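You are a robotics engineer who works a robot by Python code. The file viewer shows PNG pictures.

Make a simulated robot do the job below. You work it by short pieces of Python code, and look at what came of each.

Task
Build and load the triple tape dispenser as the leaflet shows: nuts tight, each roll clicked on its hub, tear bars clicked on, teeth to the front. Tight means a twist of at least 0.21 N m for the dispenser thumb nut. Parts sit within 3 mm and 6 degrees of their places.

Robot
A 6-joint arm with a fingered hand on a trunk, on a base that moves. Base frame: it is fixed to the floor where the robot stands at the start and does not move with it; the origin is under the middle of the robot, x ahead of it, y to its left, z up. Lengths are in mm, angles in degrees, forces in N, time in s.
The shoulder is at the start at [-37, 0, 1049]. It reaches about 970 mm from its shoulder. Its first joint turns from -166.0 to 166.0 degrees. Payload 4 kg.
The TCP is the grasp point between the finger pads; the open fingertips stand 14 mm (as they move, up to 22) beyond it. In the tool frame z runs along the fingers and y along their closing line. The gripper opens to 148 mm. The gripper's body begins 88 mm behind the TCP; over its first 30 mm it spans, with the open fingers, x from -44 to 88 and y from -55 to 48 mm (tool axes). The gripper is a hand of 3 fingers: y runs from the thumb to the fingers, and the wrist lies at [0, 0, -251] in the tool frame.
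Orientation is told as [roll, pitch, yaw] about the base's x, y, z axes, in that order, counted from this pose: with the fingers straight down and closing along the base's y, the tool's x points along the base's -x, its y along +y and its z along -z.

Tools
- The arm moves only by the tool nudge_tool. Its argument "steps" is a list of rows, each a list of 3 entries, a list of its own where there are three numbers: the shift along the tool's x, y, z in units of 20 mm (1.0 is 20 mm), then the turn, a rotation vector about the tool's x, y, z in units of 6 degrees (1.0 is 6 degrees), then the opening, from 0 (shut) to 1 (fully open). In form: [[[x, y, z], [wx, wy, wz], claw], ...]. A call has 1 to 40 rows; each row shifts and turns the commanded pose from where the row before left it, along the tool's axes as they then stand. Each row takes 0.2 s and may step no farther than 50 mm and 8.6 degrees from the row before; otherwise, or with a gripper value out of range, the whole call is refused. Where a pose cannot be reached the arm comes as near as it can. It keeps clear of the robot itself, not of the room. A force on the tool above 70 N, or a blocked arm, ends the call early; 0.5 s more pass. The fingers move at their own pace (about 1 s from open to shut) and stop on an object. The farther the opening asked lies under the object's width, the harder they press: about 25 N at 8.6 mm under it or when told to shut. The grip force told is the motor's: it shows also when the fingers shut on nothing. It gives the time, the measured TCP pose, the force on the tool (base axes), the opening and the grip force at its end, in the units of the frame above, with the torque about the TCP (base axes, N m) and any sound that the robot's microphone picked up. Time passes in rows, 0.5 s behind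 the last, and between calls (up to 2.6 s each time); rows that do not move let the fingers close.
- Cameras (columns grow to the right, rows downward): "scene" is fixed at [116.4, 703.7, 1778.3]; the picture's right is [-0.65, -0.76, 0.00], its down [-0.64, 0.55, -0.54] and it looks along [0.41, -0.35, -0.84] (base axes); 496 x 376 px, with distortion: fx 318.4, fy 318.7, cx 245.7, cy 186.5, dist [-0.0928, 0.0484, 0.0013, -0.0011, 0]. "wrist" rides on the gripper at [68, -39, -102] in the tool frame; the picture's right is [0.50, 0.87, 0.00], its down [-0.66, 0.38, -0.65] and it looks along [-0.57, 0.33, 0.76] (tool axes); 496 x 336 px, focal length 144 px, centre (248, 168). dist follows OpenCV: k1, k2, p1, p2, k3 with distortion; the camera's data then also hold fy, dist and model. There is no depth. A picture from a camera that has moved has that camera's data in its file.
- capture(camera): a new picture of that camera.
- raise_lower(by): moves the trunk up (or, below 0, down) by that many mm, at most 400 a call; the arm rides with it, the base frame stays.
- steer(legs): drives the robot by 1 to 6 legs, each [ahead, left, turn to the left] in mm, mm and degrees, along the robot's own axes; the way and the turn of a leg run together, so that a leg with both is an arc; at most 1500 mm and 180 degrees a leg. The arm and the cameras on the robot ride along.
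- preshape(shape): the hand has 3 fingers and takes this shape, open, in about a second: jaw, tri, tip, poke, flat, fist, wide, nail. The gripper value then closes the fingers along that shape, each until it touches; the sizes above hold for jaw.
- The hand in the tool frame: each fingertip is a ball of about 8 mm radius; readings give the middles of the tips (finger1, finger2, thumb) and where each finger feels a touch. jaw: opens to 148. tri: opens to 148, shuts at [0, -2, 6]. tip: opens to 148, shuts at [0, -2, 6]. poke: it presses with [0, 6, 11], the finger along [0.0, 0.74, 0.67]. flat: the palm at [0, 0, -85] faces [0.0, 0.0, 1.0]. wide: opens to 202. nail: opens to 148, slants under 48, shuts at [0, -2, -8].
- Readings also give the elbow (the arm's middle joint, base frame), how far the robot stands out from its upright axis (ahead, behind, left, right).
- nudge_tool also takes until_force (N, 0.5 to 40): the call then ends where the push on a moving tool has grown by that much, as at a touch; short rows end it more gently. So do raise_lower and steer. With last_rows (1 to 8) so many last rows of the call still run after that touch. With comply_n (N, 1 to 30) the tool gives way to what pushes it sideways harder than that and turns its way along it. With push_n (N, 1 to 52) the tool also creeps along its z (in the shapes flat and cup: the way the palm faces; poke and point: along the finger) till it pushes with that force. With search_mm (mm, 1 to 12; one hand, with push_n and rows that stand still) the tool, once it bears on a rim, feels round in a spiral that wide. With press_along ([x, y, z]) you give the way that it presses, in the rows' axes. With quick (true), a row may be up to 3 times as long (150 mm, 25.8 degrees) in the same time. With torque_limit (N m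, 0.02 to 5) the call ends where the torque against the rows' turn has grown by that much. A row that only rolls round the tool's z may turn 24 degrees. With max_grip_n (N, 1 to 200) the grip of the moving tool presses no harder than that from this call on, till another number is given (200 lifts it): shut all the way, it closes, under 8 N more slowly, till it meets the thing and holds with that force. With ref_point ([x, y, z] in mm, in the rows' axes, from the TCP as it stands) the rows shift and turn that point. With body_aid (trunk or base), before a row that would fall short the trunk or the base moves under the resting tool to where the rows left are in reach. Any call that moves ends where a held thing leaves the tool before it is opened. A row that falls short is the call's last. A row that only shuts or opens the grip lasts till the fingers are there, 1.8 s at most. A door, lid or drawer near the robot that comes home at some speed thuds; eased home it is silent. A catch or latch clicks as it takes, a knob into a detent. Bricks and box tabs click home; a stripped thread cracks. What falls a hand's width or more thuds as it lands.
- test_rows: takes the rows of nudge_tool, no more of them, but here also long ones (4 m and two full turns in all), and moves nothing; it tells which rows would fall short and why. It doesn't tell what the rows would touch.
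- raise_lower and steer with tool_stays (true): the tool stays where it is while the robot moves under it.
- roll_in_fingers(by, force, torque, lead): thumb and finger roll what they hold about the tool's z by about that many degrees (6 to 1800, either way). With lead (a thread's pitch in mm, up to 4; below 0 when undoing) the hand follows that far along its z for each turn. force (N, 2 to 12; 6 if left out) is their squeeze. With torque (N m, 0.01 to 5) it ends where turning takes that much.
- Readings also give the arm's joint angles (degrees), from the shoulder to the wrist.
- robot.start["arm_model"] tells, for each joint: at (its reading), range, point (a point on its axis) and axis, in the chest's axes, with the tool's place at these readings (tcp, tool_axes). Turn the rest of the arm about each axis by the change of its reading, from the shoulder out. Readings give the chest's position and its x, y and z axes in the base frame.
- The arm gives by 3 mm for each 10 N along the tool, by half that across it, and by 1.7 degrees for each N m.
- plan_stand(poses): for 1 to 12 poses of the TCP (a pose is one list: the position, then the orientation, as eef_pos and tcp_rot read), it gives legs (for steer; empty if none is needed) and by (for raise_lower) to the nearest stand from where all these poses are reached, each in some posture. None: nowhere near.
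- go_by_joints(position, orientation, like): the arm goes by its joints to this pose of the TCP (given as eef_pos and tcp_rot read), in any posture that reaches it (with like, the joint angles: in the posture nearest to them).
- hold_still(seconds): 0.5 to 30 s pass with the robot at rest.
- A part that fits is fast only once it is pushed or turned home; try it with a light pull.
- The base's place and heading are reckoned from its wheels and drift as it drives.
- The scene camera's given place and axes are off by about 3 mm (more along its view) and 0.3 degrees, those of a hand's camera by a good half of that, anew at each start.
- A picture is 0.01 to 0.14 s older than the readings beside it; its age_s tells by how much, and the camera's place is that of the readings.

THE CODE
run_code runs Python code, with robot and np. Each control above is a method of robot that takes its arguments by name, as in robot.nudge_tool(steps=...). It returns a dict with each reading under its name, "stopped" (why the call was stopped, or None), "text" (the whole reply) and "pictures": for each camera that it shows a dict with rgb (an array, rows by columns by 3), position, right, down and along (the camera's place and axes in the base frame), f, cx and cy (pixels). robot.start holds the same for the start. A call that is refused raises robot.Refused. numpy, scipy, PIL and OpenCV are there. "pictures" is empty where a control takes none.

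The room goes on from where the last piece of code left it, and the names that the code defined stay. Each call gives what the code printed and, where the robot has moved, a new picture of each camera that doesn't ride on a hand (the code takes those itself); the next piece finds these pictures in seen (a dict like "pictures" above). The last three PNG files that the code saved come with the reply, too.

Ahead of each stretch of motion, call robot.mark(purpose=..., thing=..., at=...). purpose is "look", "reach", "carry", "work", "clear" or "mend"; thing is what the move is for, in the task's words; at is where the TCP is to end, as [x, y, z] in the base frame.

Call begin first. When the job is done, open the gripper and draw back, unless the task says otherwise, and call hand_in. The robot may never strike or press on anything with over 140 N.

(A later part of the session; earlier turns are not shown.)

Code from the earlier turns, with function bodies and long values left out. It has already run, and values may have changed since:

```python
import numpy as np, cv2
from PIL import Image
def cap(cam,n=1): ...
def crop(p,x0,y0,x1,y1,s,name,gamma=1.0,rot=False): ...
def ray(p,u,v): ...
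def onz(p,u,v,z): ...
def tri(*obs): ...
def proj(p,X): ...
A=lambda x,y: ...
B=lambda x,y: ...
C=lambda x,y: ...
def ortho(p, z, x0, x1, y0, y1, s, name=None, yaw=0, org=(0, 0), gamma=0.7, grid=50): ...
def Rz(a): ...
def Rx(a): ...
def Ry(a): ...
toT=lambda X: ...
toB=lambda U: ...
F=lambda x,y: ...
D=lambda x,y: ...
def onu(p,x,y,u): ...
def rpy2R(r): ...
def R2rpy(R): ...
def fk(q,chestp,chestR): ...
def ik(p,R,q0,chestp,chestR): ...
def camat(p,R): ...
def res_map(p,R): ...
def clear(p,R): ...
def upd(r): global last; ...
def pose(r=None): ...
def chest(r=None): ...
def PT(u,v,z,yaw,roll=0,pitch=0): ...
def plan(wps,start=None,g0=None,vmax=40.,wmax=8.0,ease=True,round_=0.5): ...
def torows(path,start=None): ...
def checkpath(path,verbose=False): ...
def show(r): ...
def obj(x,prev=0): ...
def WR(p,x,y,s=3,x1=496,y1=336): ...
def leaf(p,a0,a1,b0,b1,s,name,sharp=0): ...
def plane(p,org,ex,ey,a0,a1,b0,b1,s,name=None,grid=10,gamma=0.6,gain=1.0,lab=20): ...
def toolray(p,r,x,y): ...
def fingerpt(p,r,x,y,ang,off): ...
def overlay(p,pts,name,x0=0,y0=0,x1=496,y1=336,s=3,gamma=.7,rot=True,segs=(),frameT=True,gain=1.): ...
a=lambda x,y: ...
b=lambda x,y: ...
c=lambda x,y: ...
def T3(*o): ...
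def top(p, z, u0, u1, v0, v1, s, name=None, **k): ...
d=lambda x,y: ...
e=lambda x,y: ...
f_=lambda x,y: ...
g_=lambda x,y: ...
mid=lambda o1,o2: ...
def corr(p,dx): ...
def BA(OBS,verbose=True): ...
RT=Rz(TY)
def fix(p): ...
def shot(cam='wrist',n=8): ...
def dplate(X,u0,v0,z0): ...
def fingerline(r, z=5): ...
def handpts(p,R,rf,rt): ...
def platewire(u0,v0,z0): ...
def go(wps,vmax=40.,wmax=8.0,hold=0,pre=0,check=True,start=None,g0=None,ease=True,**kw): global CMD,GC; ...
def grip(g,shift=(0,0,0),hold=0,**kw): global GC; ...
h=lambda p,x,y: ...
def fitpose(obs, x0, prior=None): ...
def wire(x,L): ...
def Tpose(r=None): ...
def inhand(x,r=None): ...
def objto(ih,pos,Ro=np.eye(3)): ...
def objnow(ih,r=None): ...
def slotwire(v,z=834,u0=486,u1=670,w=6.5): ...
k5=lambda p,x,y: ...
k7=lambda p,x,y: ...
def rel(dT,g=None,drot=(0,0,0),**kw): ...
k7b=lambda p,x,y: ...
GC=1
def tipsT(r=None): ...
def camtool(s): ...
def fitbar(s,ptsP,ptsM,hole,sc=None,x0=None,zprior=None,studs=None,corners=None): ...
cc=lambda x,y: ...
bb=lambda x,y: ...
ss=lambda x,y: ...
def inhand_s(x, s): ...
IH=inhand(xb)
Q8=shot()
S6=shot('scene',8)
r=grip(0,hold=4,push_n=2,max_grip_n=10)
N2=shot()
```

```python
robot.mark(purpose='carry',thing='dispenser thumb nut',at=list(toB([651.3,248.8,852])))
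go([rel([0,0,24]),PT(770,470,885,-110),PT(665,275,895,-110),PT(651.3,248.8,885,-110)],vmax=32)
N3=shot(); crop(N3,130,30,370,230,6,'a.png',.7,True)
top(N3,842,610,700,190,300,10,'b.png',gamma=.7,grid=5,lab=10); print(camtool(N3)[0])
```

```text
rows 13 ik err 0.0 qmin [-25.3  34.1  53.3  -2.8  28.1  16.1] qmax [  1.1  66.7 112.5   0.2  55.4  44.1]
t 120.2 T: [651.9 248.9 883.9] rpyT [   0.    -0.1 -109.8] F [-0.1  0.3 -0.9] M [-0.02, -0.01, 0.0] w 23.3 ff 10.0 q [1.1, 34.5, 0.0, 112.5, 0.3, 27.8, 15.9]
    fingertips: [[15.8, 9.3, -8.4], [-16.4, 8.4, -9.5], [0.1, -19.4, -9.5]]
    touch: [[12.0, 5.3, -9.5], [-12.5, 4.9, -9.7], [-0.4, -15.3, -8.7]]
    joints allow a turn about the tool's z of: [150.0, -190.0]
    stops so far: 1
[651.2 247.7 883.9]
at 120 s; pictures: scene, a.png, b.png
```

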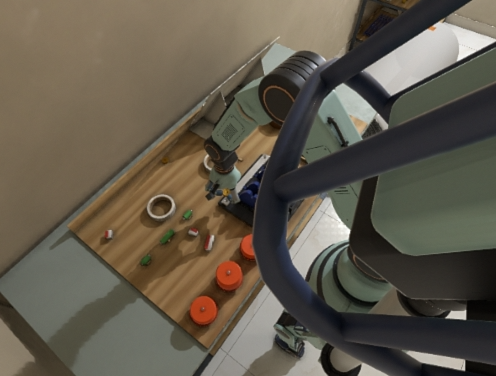

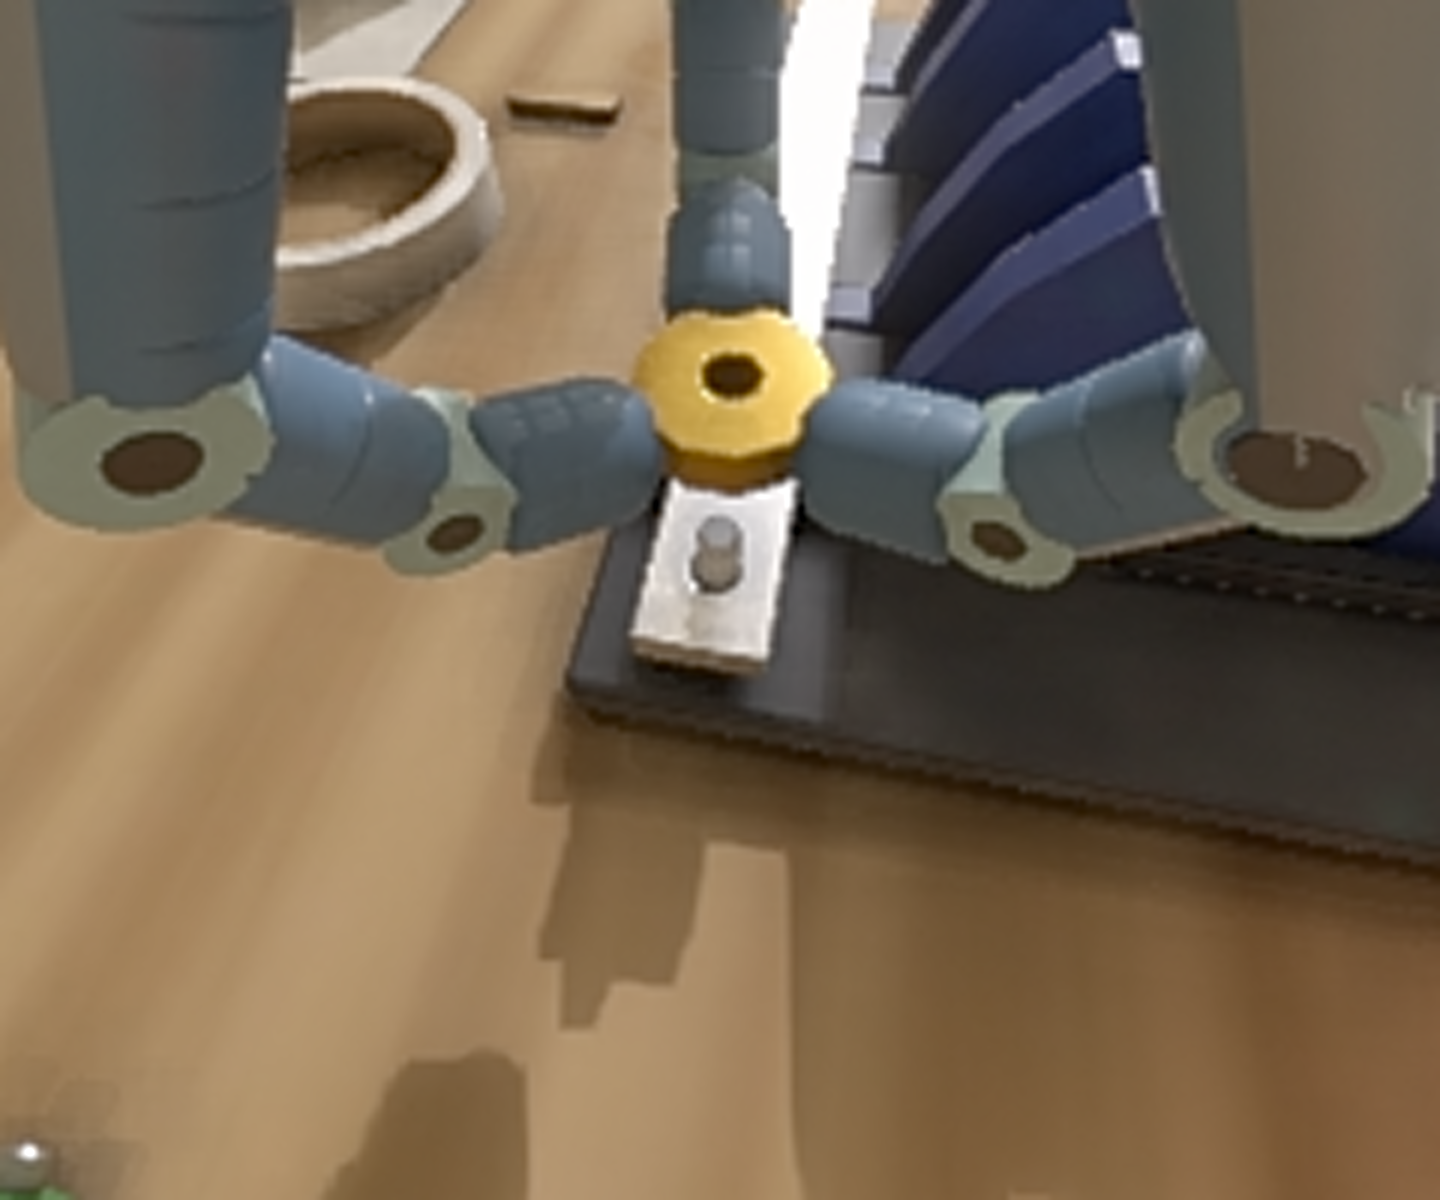

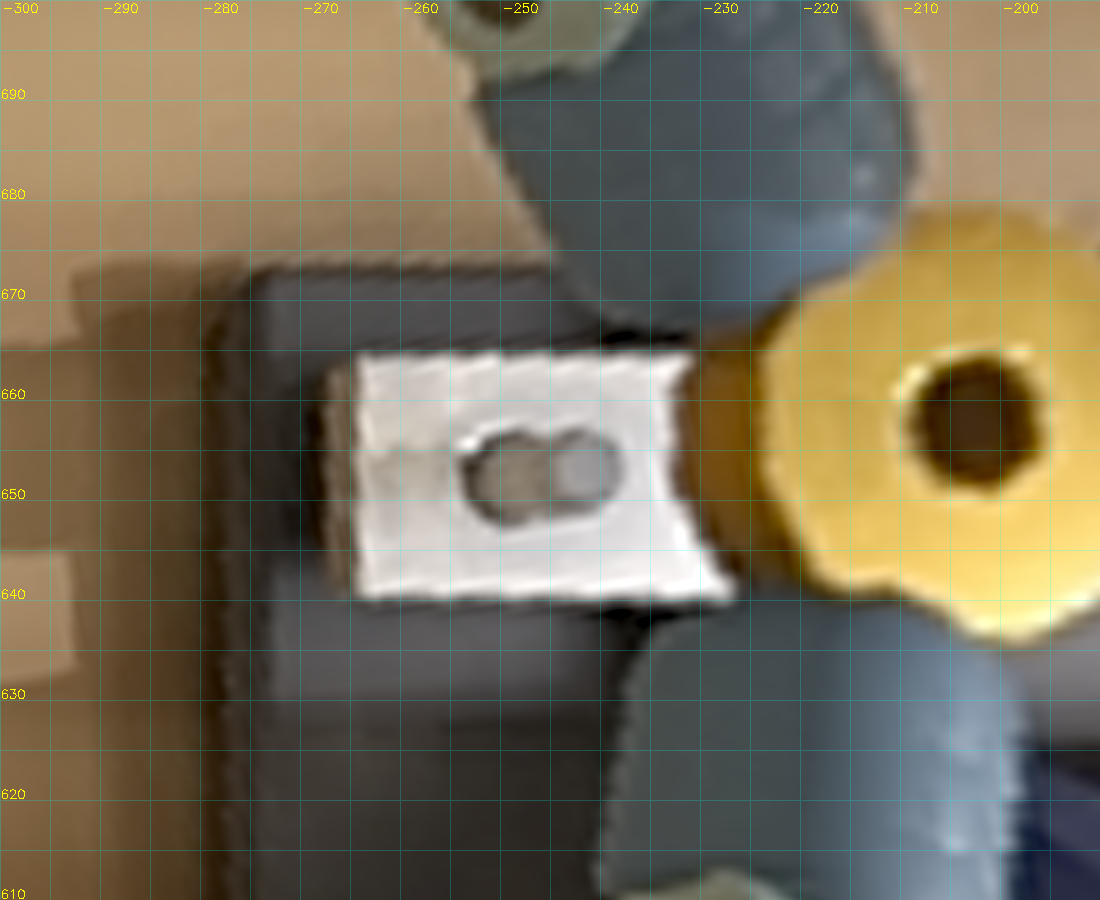

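```python
go([rel([1.3,1.9,-18]),rel([1.3,1.9,-42])],vmax=5,until_force=3)
N4=shot(); crop(N4,170,80,330,220,8,'a.png',.7,True); print(camtool(N4)[0])
```

```text
rows 10 ik err 0.0 qmin [  0.8  34.8 111.3  -0.1  23.5  16.2] qmax [  1.   40.1 112.3  -0.   27.8  16.5]
t 122.9 T: [654.2 248.8 844. ] rpyT [   0.    -0.1 -109.8] F [-0.5 -1.1 -0.6] M [0.03, 0.03, 0.03] w 23.7 ff 10.0 q [1.0, 39.9, 0.0, 111.2, 0.2, 23.8, 16.1]
    fingertips: [[16.1, 8.5, -8.7], [-15.3, 8.2, -8.8], [0.1, -19.4, -9.5]]
    touch: [[13.2, 3.4, -8.2], [-11.3, 5.3, -8.7], [0.1, -15.1, -9.2]]
    joints allow a turn about the tool's z of: [150.0, -190.0]
    stops so far: 1
    stopped in row 10: the force on the tool changed by as much as was asked; the commanded pose now lies on the row's line, as far along as the tool got
[652.9 249.4 843.6]
at 123 s; pictures: scene, a.png
```

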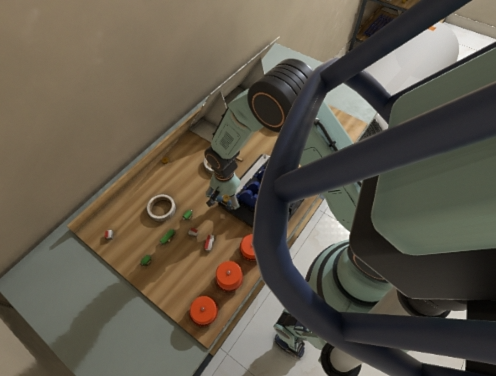

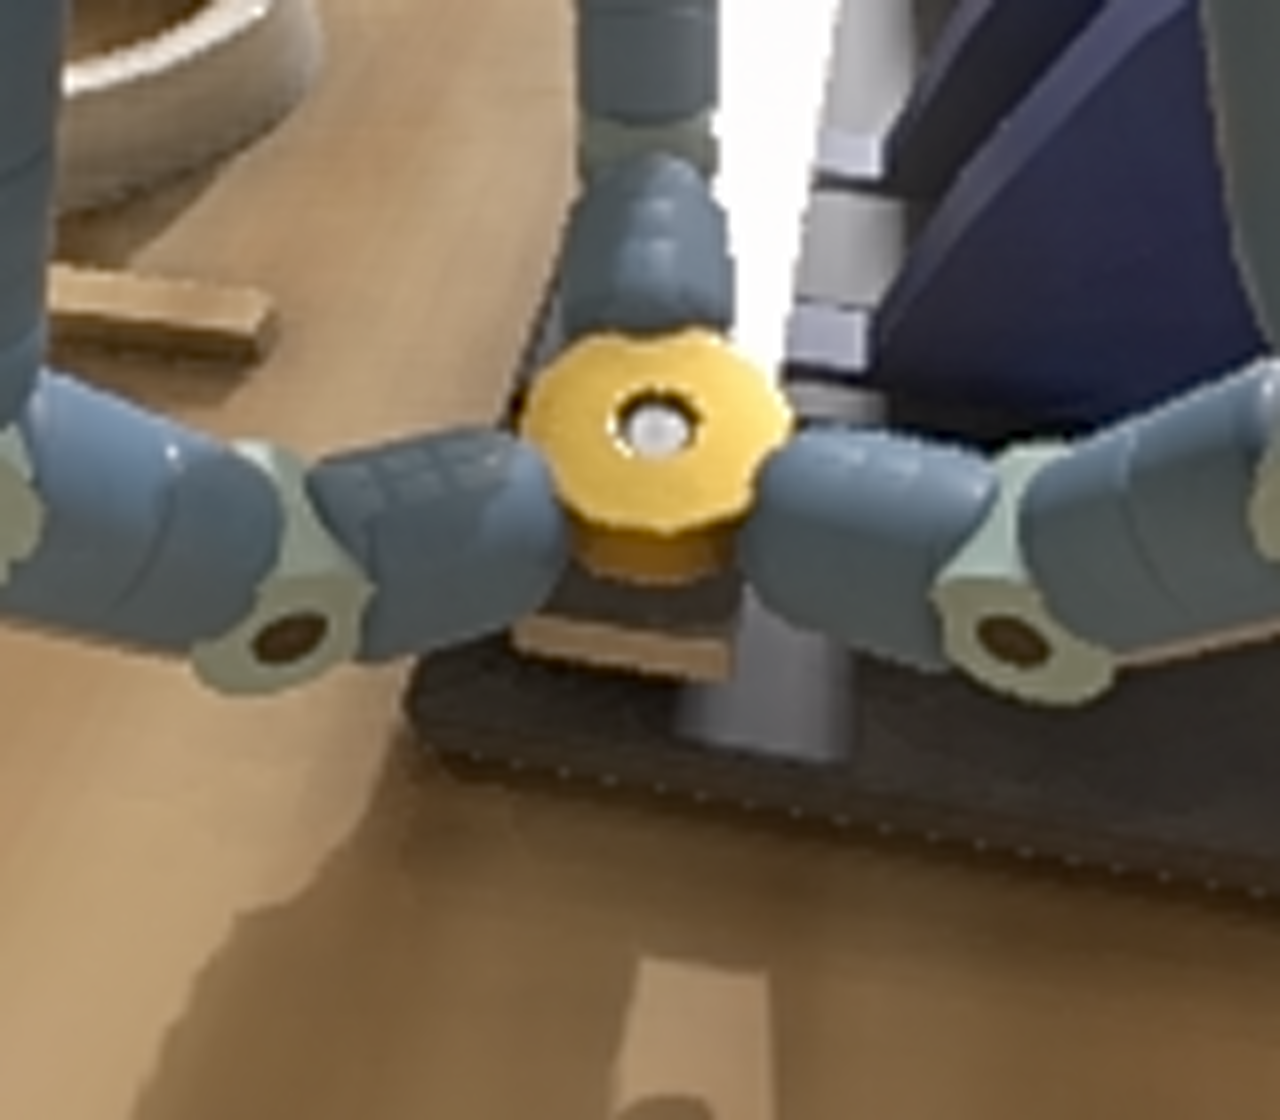

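```python
robot.mark(purpose='work',thing='dispenser thumb nut',at=list(toB([652.5,249.4,842])))
r=upd(robot.roll_in_fingers(by=1440,force=7,torque=0.28,lead=0.5)); show(r)
N5=shot(); crop(N5,170,80,330,220,8,'a.png',.7,True); print(camtool(N5)[0])
```

```text
t 145.6 T: [654.4 249.5 845.9] rpyT [ -0.2  -0.3 -99.5] F [ 1.9 -0.   0.3] M [0.02, 0.04, -0.03] w 35.9 ff 7.3 q [0.6, 39.9, 0.0, 110.8, -0.9, 24.4, 7.2]
    mean force: [1.14, 0.33, -0.31]
    fingertips: [[16.2, 6.5, -9.2], [-17.4, 7.9, -10.0], [-0.6, -27.8, -9.2]]
    touch: [[10.1, 6.7, -8.9], [-11.6, 5.1, -9.0], -]
    stops so far: 1
    fingers rolled: 41.0
    strokes: 1
    stopped: the grip shut on nothing
[654.9 250.7 844.7]
at 146 s; pictures: scene, a.png
```

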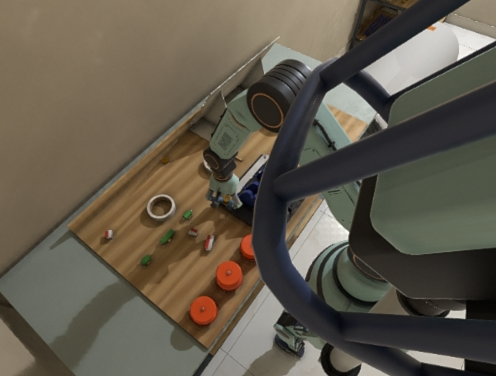

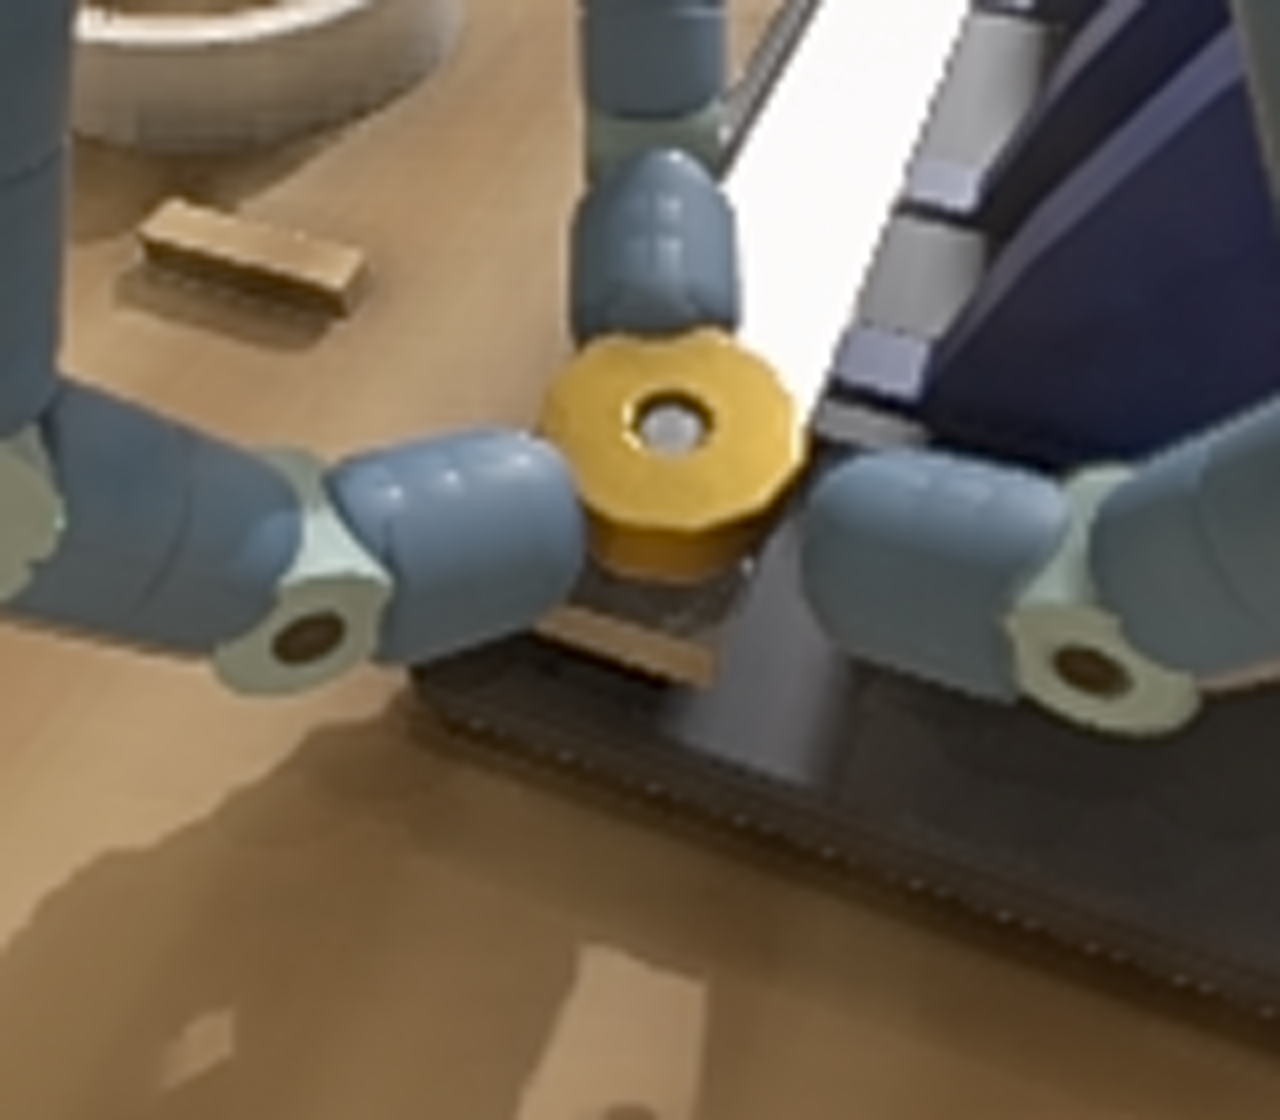

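```python
def nailpts(p,R,r):
    L=np.array([(r,-8.5),(r+19.8,-17.5),(64.5+(r-31)*0.45,-49),(42,-85)]); out=[]
    for ang in (30,150,270):
        e_=np.array([np.cos(np.radians(ang)),np.sin(np.radians(ang)),0])
        for i,rad in enumerate((9.5,9.5,11.5)):
            for s in np.linspace(0,1,8):
                q=L[i]*(1-s)+L[i+1]*s; out.append((p+R@(e_*q[0]+[0,0,q[1]]),rad))
    out.append((p+R@np.array([70,-40,-105]),20)); return out
for psi in range(-165,-55,10):
    print(psi,[round(min(dplate(X,573.6,208.7,826)-rad for X,rad in nailpts(np.array([651.8,249.2,843]),rpy2R([0,0,psi]),r_)),1) for r_ in (19.5,26)])
def intool(s,px,zt):
    o,dd=ray(*px); P,R=camtool(s); o=R.T@(toT(o)-P); dd=R.T@toT(dd); return o+dd*(zt-o[2])/dd[2]
k8=lambda p,x,y:WR(p,x,y,8,330,220)
print(intool(N2,k8(N2,654,418),-11.4),intool(N4,k8(N4,657,424),-11.2),intool(N5,k8(N5,671,424),-11))
```

```text
-165 [np.float64(-9.0), np.float64(-10.7)]
-155 [np.float64(-1.5), np.float64(-4.1)]
-145 [np.float64(5.2), np.float64(2.5)]
-135 [np.float64(11.4), np.float64(9.7)]
-125 [np.float64(12.7), np.float64(10.0)]
-115 [np.float64(12.7), np.float64(10.0)]
-105 [np.float64(13.0), np.float64(10.4)]
-95 [np.float64(13.7), np.float64(11.1)]
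-85 [np.float64(14.8), np.float64(12.2)]
-75 [np.float64(7.6), np.float64(6.9)]
-65 [np.float64(-2.1), np.float64(-3.3)]
[ -1.   -1.2 -11.4] [ -0.6  -1.8 -11.2] [ -1.5  -2.9 -11. ]
at 146 s; pictures: none, as the robot has not moved
```

```python
def rollrows(deg,g,step=23.5):
    n=int(np.ceil(abs(deg)/step)); return [[[0,0,0],[0,0,deg/n/6],g] for i in range(n)]
Z=lambda g,n=1:[[[0,0,0],[0,0,0],g] for i in range(n)]
def yawT(): 
    R=Tpose()[1]; return R2rpy(R)[2]
def nud(rows,quiet=False,**kw):
    global GC
    r=upd(robot.nudge_tool(steps=rows,**kw)); GC=rows[-1][2]
    if not quiet: show(r)
    return r
OP=35/148
r=nud([[[-0.5/20,-1.7/20,1.5/20],[0,0,0],OP]]+rollrows(-(-73-yawT()),OP)+Z(0,2),max_grip_n=8)
r=nud(rollrows(70,0,18),torque_limit=0.12)
N5=shot(); crop(N5,170,80,330,220,8,'a.png',.7,True); print(camtool(N5)[0])
```

```text
t 150.4 T: [653.  250.8 843.4] rpyT [ -0.3  -0.5 -73.2] F [-0.1  0.5  0.1] M [-0.01, -0.02, 0.03] w 23.4 ff 5.9 q [0.5, 40.0, 0.0, 111.3, -1.1, 23.7, -19.1]
    mean force: [0.32, 0.3, -0.05]
    fingertips: [[16.3, 8.8, -7.7], [-17.4, 10.5, -7.5], [0.5, -19.8, -8.6]]
    touch: [[11.5, 5.6, -7.5], [-13.3, 4.8, -8.1], [0.1, -14.2, -7.9]]
    joints allow a turn about the tool's z of: [190.0, -150.0]
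    stops so far: 1
t 151.7 T: [654.5 250.1 843. ] rpyT [  -0.1   -0.3 -143.2] F [ 0.2 -3.3 -0.4] M [0.01, 0.05, 0.02] w 22.7 ff 8.2 q [0.8, 40.1, 0.0, 111.1, -0.3, 24.1, 50.2]
    fingertips: [[15.2, 8.2, -8.2], [-17.4, 10.5, -7.5], [0.0, -20.0, -8.8]]
    touch: [[11.4, 5.6, -8.2], [-13.3, 7.2, -7.6], [0.3, -13.9, -8.6]]
    joints allow a turn about the tool's z of: [120.0, -220.0]
    stops so far: 1
[652.3 248.8 843.5]
at 152 s; pictures: scene, a.png
```

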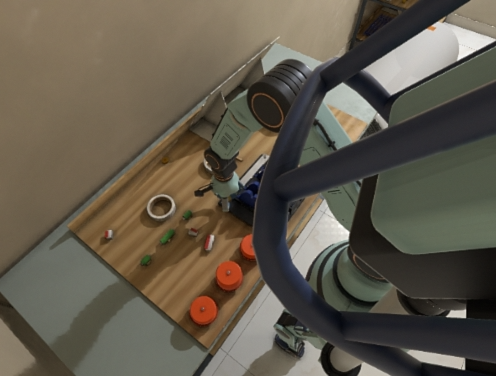

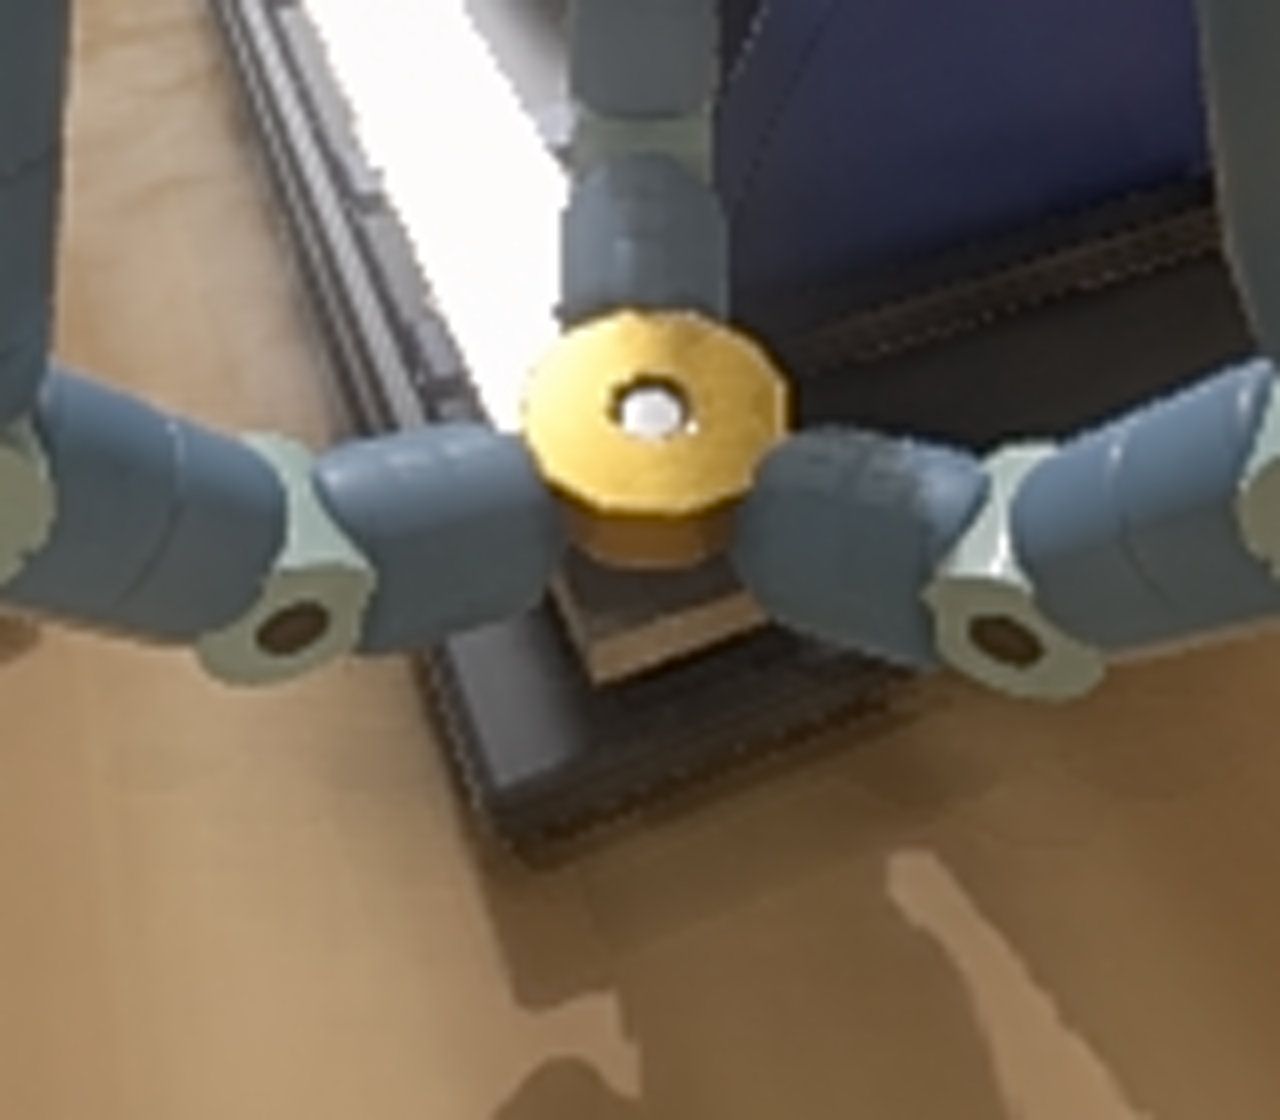

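```python
def stroke(deg=70,dz=0.5,step=18,shift=(0,0,0)):
    back=rollrows(-deg,OP,18); fw=rollrows(deg,0,step)
    back[0][0]=[shift[0]/20,shift[1]/20,(shift[2]-dz)/20]; fw[0][0]=[0,0,dz/20]
    return Z(OP)+back+Z(0,2)+fw
R_=Tpose()[1]; sh=R_.T@np.array([0,-0.4,0])
r=nud(stroke(shift=sh+[0,0,0.5])+stroke()+stroke(),torque_limit=0.12,max_grip_n=10)
N6=shot(); crop(N6,170,80,330,220,8,'a.png',.7,True); print(camtool(N6)[0])
```

```text
t 163.6 T: [652.1 249.8 844.8] rpyT [   0.1   -0.6 -143.4] F [ 0.4 -0.5  0.4] M [0.04, 0.02, 0.06] w 23.5 ff 6.9 q [0.7, 40.1, 0.0, 111.1, -1.0, 24.1, 51.1]
    fingertips: [[16.5, 8.9, -8.8], [-15.1, 8.8, -9.5], [0.0, -20.0, -8.8]]
    touch: [[10.9, 6.9, -10.0], [-11.2, 6.3, -8.6], [-0.4, -15.4, -8.7]]
    joints allow a turn about the tool's z of: [120.0, -220.0]
    stops so far: 1
[652.  249.3 843.6]
at 164 s; pictures: scene, a.png
```

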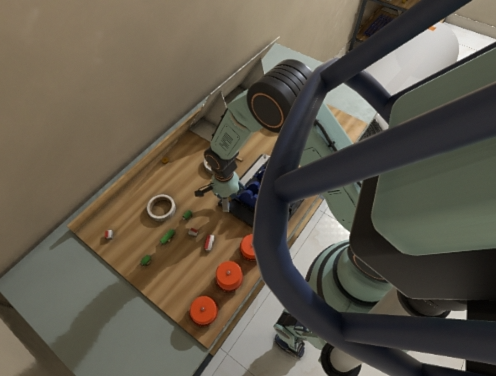

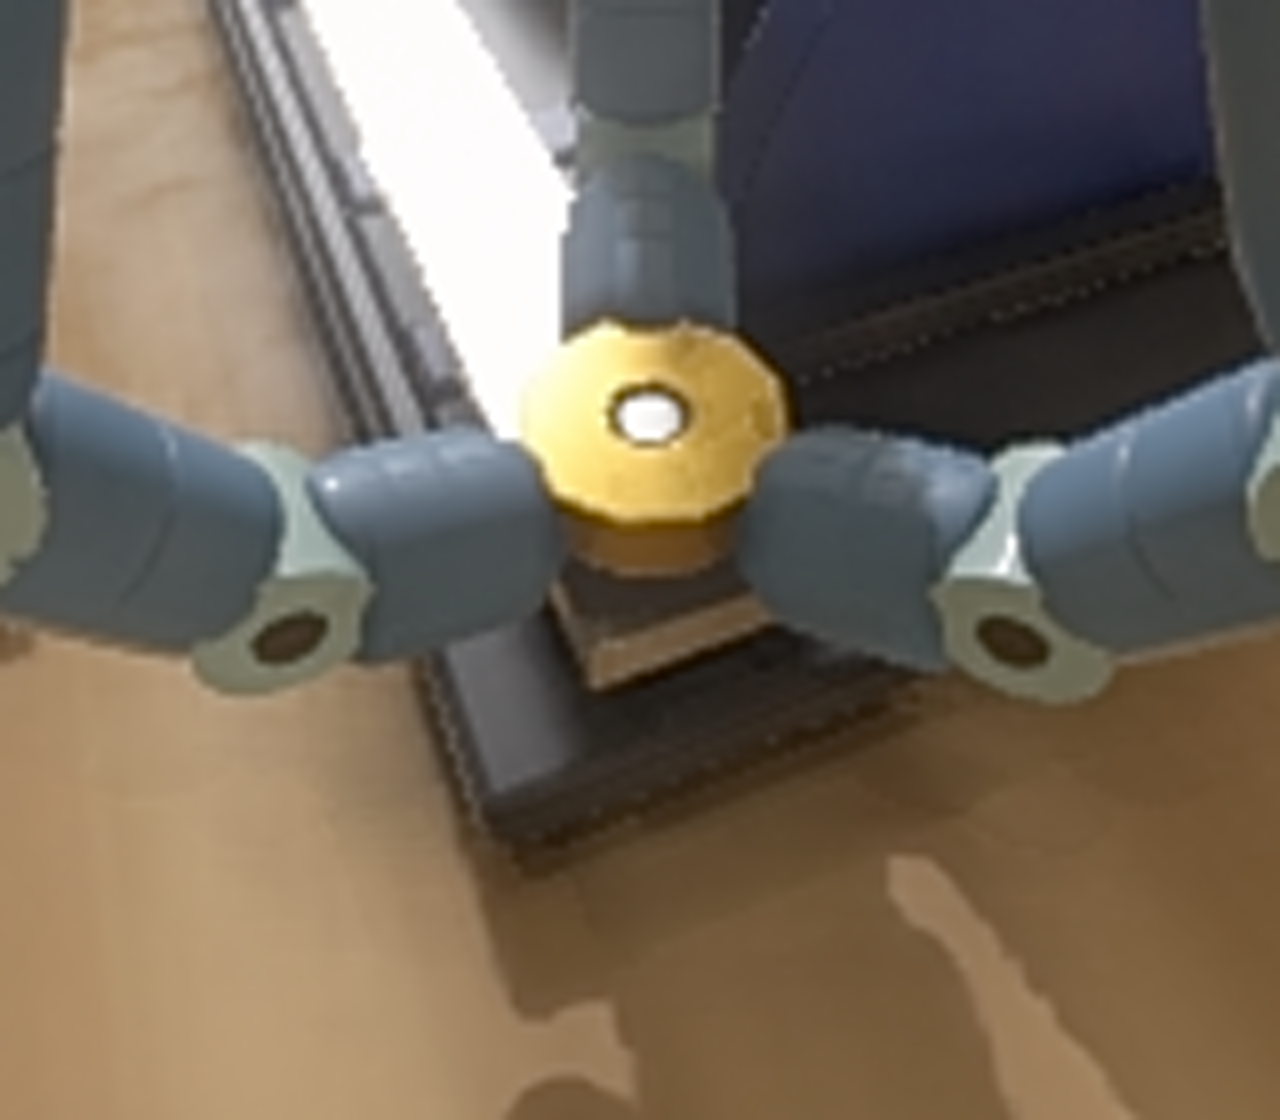

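```python
ims=[]
for k in range(3):
    r=nud(stroke(dz=.3,shift=(0,0,.35))+stroke(dz=.3,shift=(0,0,.2))+stroke(dz=.3,shift=(0,0,.1)),torque_limit=0.12)
    N6=shot(); print(camtool(N6)[0]); ims.append(overlay(N6,[],None,215,130,285,190,7,.7))
    if r['stopped']: break
Image.fromarray(np.hstack(ims)).save('a.png')
```

```text
t 175.0 T: [652.6 247.9 842.4] rpyT [   0.2   -0.7 -143.2] F [-1.4 -3.5 -0.3] M [0.03, -0.01, 0.02] w 23.3 ff 10.0 q [0.6, 40.2, 0.0, 111.1, -1.3, 23.9, 51.2]
    fingertips: [[16.5, 8.9, -8.8], [-16.0, 9.6, -9.1], [0.0, -19.0, -9.1]]
    touch: [[11.2, 6.1, -8.6], [-11.7, 6.2, -8.7], [-0.1, -13.7, -9.1]]
    joints allow a turn about the tool's z of: [120.0, -220.0]
    stops so far: 1
[652.6 248.3 841.2]
t 186.9 T: [653.1 248.2 842. ] rpyT [  -0.1   -0.7 -143.2] F [ 0.6 -0.2  0.7] M [-0.01, 0.02, -0.02] w 23.4 ff 7.0 q [0.7, 40.4, 0.0, 110.8, -0.7, 24.2, 50.7]
    fingertips: [[15.9, 8.2, -8.7], [-16.0, 9.6, -9.1], [0.3, -20.1, -9.2]]
    touch: [[11.4, 7.0, -8.8], [-11.1, 6.9, -9.0], [-2.9, -15.2, -9.2]]
    joints allow a turn about the tool's z of: [120.0, -220.0]
    stops so far: 1
[652.5 250.  841.9]
t 199.0 T: [652.8 249.5 840.6] rpyT [  -0.1   -0.4 -143.4] F [-1.7 -5.5 -0.3] M [0.03, 0.01, 0.06] w 22.6 ff 10.0 q [0.8, 40.3, 0.0, 111.2, -0.4, 23.6, 50.4]
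    fingertips: [[15.5, 9.1, -9.1], [-15.8, 9.6, -8.0], [0.3, -20.1, -9.2]]
    touch: [[11.0, 5.5, -9.4], [-11.8, 6.1, -7.7], [0.1, -13.6, -9.7]]
    joints allow a turn about the tool's z of: [120.0, -220.0]
    stops so far: 1
[652.1 249.8 840.5]
at 199 s; pictures: scene, a.png
```

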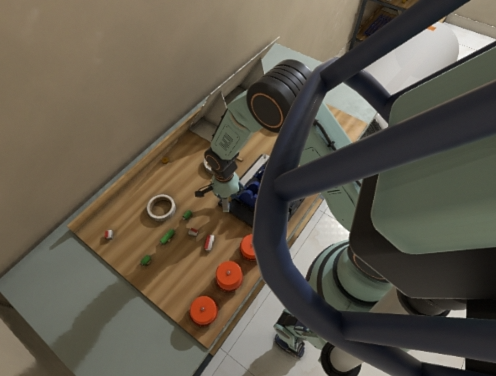

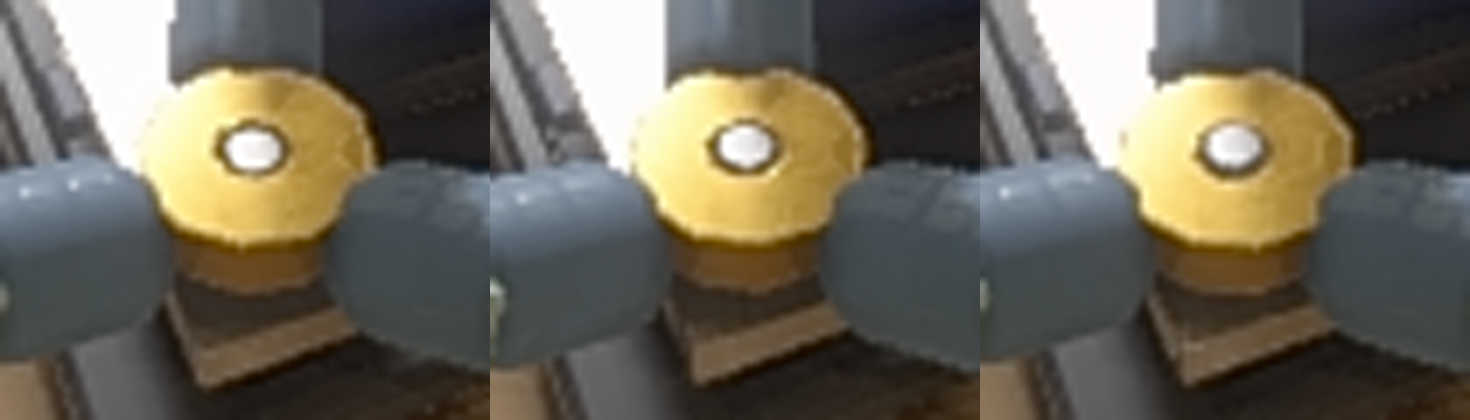

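```python
import inspect
pw=shot('wrist',8); ps=shot('scene',8)
crop(pw,0,0,496,336,3,'w.png',.7,True)
crop(pw,170,80,330,220,8,'w2.png',.7,True)
crop(ps,0,0,496,376,3,'s.png',.8)
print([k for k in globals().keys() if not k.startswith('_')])
```

```text
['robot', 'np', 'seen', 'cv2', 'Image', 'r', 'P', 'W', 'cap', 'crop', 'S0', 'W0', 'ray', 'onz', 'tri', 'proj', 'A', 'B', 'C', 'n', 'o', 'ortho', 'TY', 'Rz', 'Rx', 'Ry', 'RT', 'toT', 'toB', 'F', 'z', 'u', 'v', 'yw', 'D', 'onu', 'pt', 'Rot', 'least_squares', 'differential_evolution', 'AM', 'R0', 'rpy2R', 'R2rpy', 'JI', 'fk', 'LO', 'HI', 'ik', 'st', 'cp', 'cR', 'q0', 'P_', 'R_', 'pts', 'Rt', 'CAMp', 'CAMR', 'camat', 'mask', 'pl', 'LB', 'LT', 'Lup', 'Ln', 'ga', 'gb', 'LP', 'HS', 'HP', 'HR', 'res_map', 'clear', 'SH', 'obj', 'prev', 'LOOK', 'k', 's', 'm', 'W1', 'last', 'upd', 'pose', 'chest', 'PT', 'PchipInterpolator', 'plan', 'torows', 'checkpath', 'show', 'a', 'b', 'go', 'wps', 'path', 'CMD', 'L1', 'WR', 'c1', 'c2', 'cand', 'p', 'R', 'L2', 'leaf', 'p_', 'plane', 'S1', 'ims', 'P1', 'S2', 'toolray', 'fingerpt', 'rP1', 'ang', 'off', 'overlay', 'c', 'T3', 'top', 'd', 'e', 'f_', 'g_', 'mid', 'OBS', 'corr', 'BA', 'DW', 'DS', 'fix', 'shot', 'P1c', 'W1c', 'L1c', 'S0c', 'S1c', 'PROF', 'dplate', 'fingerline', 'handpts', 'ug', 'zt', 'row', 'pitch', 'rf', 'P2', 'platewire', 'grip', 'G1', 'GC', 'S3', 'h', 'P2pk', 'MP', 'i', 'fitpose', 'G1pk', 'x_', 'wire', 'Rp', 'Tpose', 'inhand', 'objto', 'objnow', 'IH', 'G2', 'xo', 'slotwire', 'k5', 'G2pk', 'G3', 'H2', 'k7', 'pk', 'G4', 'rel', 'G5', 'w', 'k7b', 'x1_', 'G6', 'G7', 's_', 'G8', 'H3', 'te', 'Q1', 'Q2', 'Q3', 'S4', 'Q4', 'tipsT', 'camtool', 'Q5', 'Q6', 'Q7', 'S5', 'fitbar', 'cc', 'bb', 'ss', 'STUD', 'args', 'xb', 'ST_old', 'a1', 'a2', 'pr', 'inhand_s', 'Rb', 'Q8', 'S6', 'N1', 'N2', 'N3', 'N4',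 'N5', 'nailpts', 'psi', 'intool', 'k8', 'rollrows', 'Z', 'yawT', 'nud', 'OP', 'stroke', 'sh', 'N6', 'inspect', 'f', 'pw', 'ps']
at 199 s; pictures: w.png, w2.png, s.png
```

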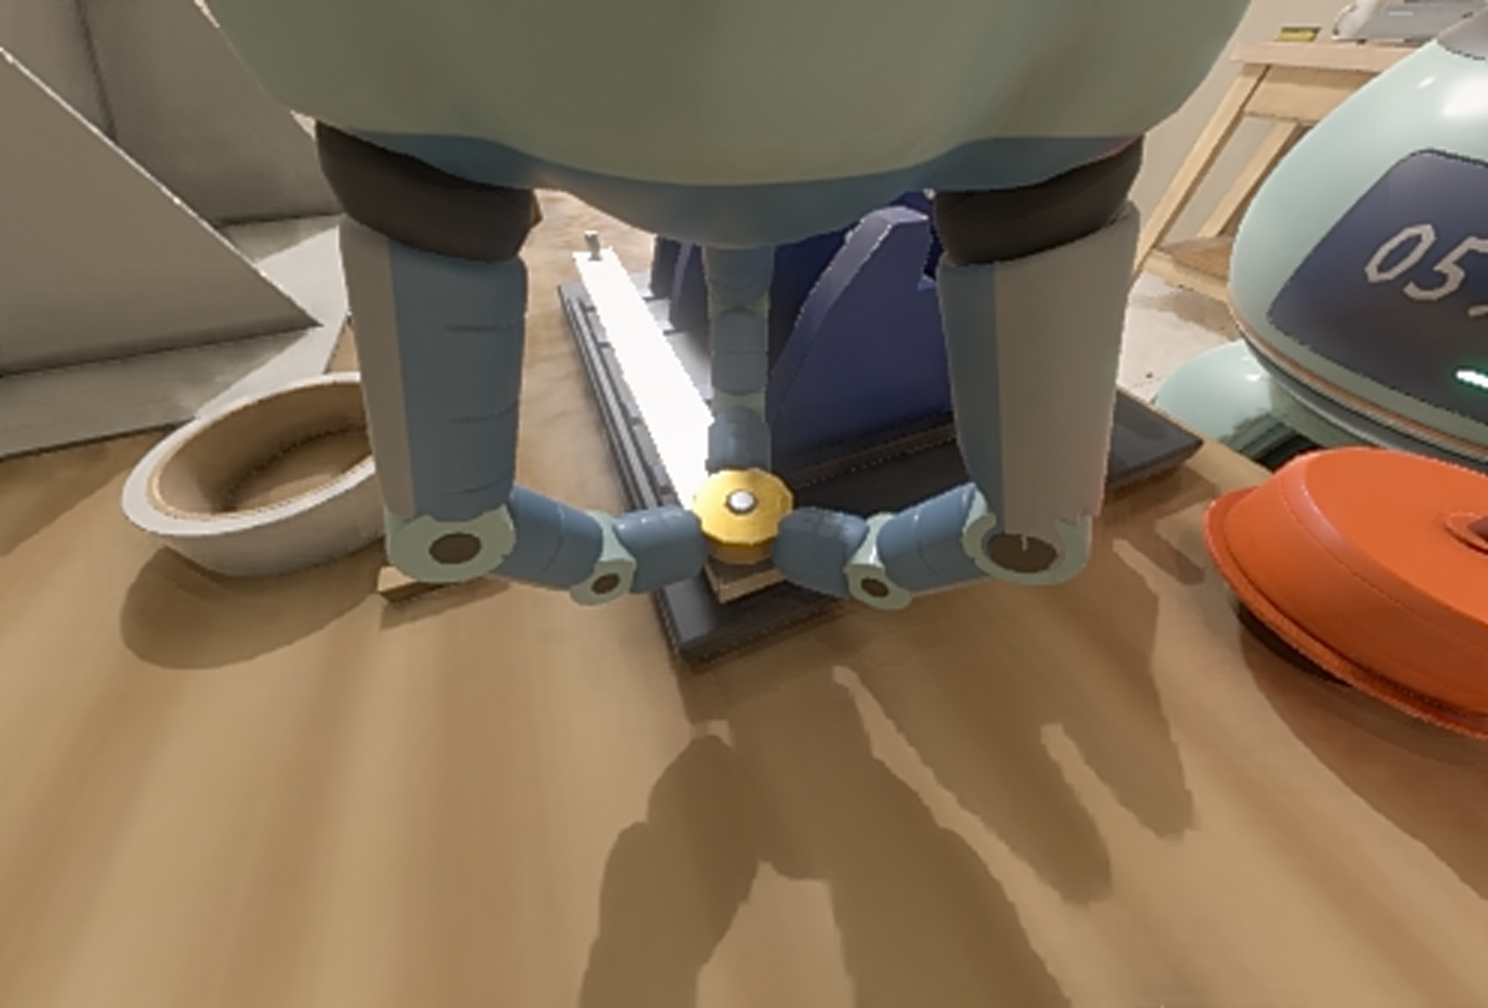

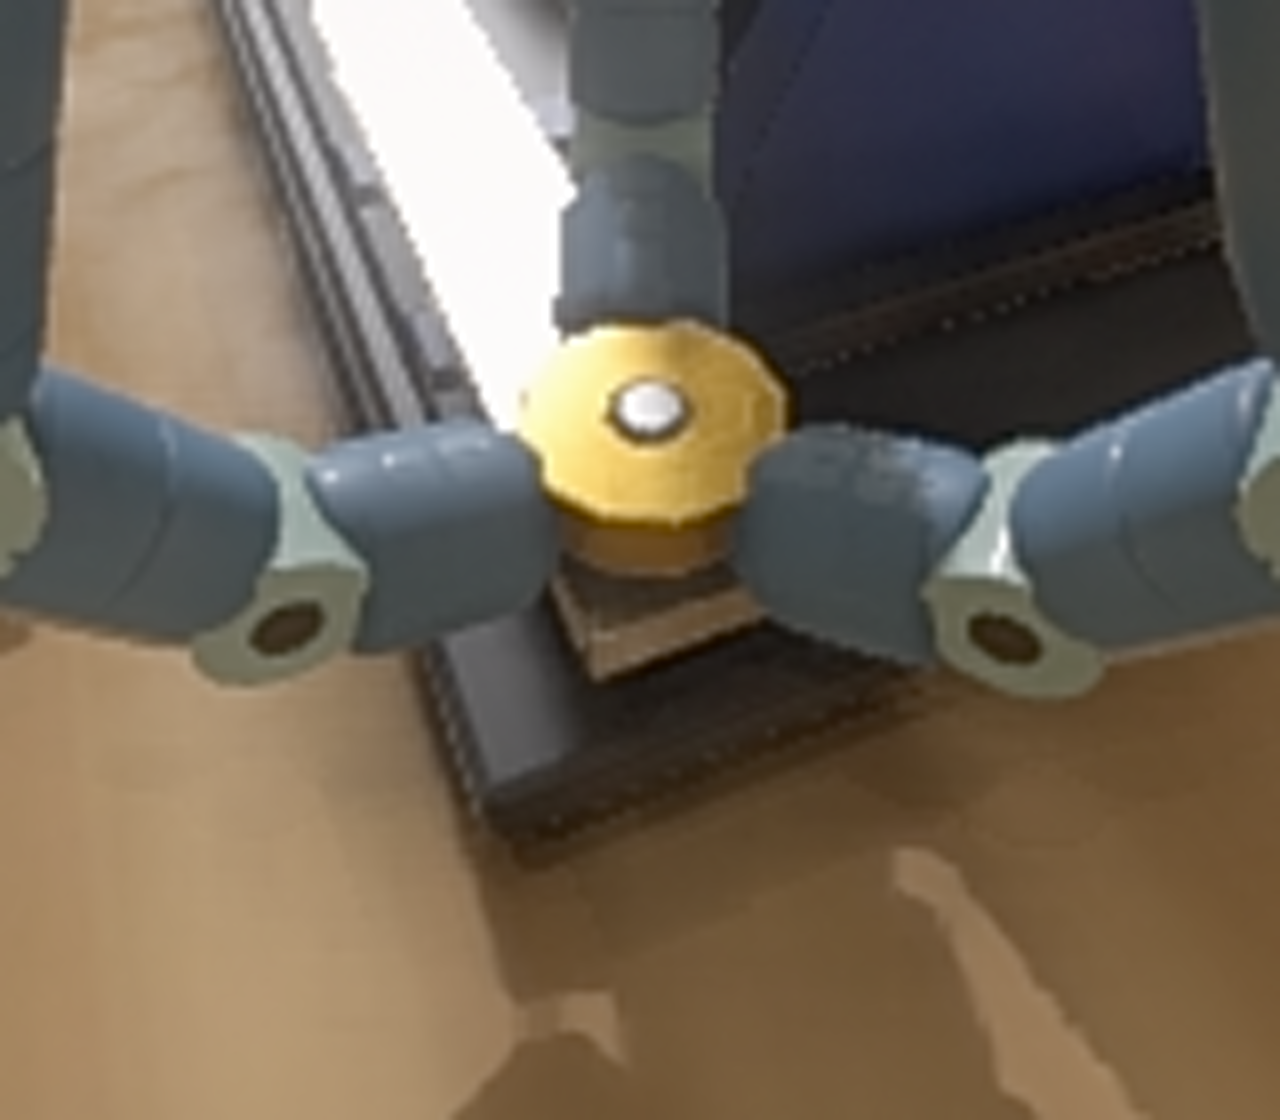

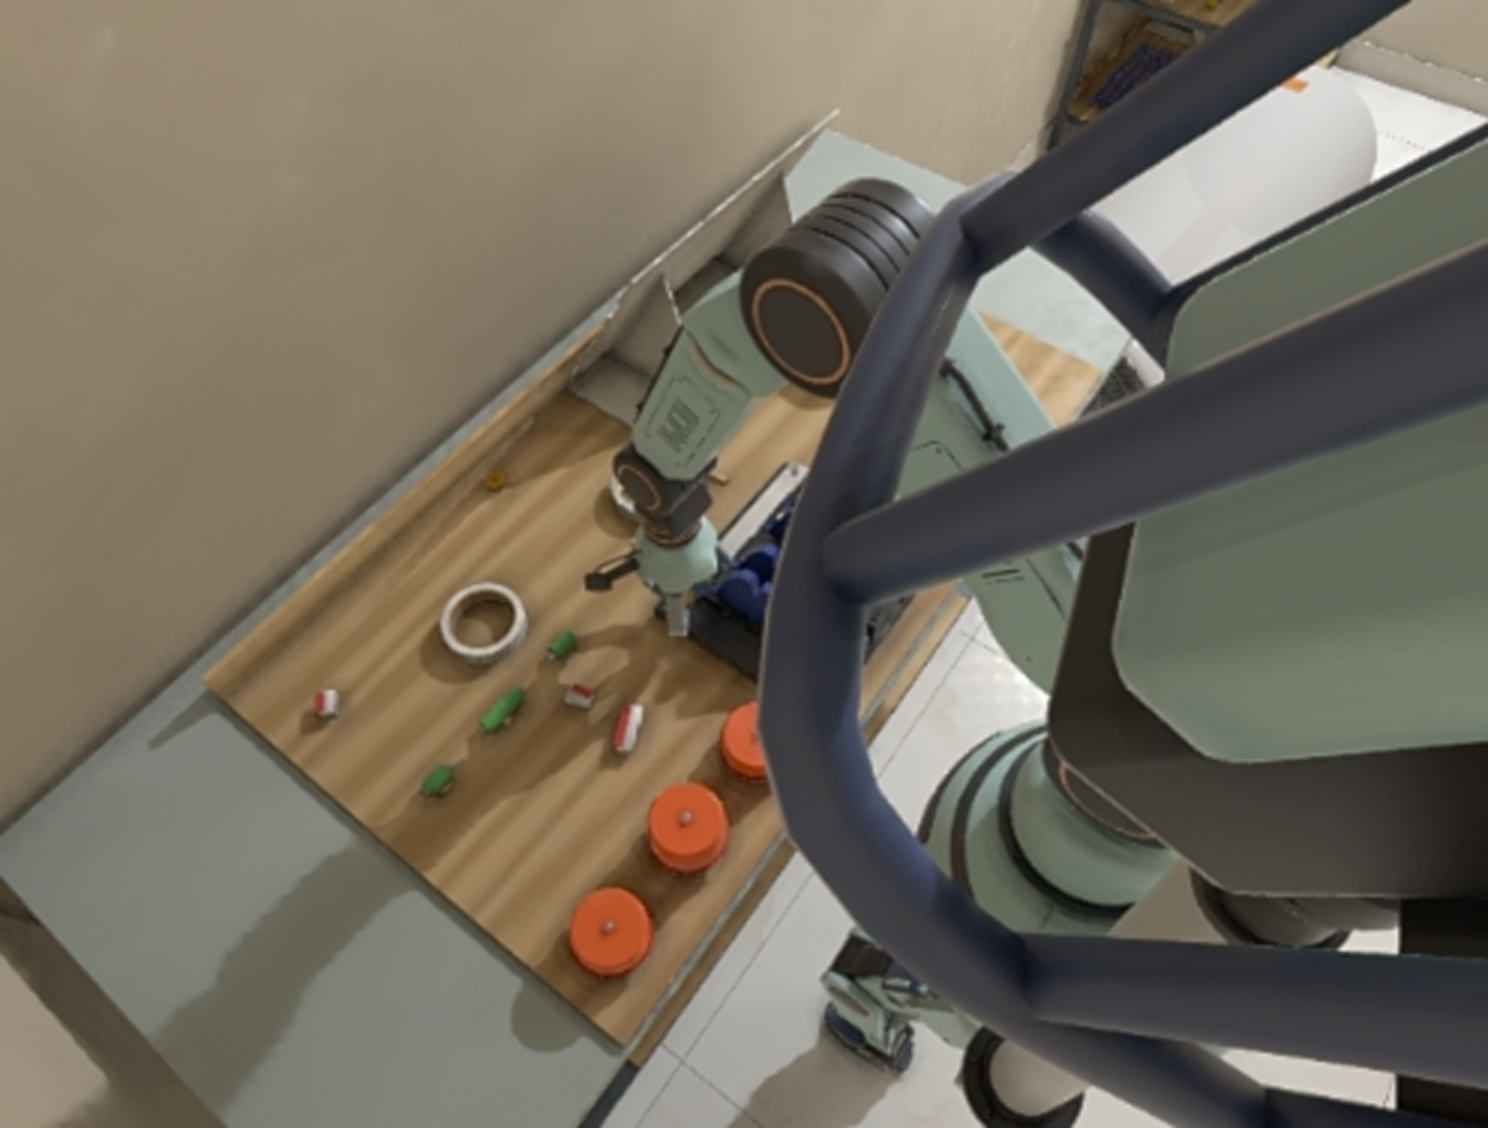

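```python
ims=[]
for nm in ('N3','N4','N5','N6','pw'):
    s=globals()[nm]
    r_=s['r']; p,R=pose(r_)
    print(nm,r_['time'],toT(p),R2rpy(RT.T@R),r_['gripper_width'],r_['fingertips'])
    im=s['rgb'][125:185,215:280]
    im=255*(np.clip(im,0,255)/255.)**.7
    im=cv2.resize(im.astype(np.float32),None,fx=10,fy=10,interpolation=cv2.INTER_CUBIC)[::-1,::-1]
    ims.append(np.clip(im,0,255).astype(np.uint8))
ims.append(ims[-1]*0)
Image.fromarray(np.vstack([np.hstack(ims[:3]),np.hstack(ims[3:])])).save('cmp.png')
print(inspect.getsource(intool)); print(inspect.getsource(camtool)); print(k8)
```

```text
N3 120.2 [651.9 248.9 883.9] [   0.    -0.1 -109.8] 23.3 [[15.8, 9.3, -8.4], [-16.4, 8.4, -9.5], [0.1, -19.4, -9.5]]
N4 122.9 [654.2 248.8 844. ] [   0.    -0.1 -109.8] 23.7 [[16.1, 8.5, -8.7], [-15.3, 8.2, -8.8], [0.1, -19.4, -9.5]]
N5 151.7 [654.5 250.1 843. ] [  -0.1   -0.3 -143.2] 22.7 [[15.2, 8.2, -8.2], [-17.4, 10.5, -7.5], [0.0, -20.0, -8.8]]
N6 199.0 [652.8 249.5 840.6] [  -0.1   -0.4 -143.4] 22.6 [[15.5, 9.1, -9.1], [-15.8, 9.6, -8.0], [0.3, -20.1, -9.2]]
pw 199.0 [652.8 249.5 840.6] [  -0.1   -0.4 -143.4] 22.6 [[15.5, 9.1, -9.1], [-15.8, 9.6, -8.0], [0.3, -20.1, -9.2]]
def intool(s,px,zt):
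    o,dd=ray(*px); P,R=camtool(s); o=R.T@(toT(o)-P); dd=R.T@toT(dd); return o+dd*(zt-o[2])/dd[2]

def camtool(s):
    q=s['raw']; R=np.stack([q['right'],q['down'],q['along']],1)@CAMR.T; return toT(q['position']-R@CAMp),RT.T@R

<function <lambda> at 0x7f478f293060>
at 199 s; pictures: cmp.png
```

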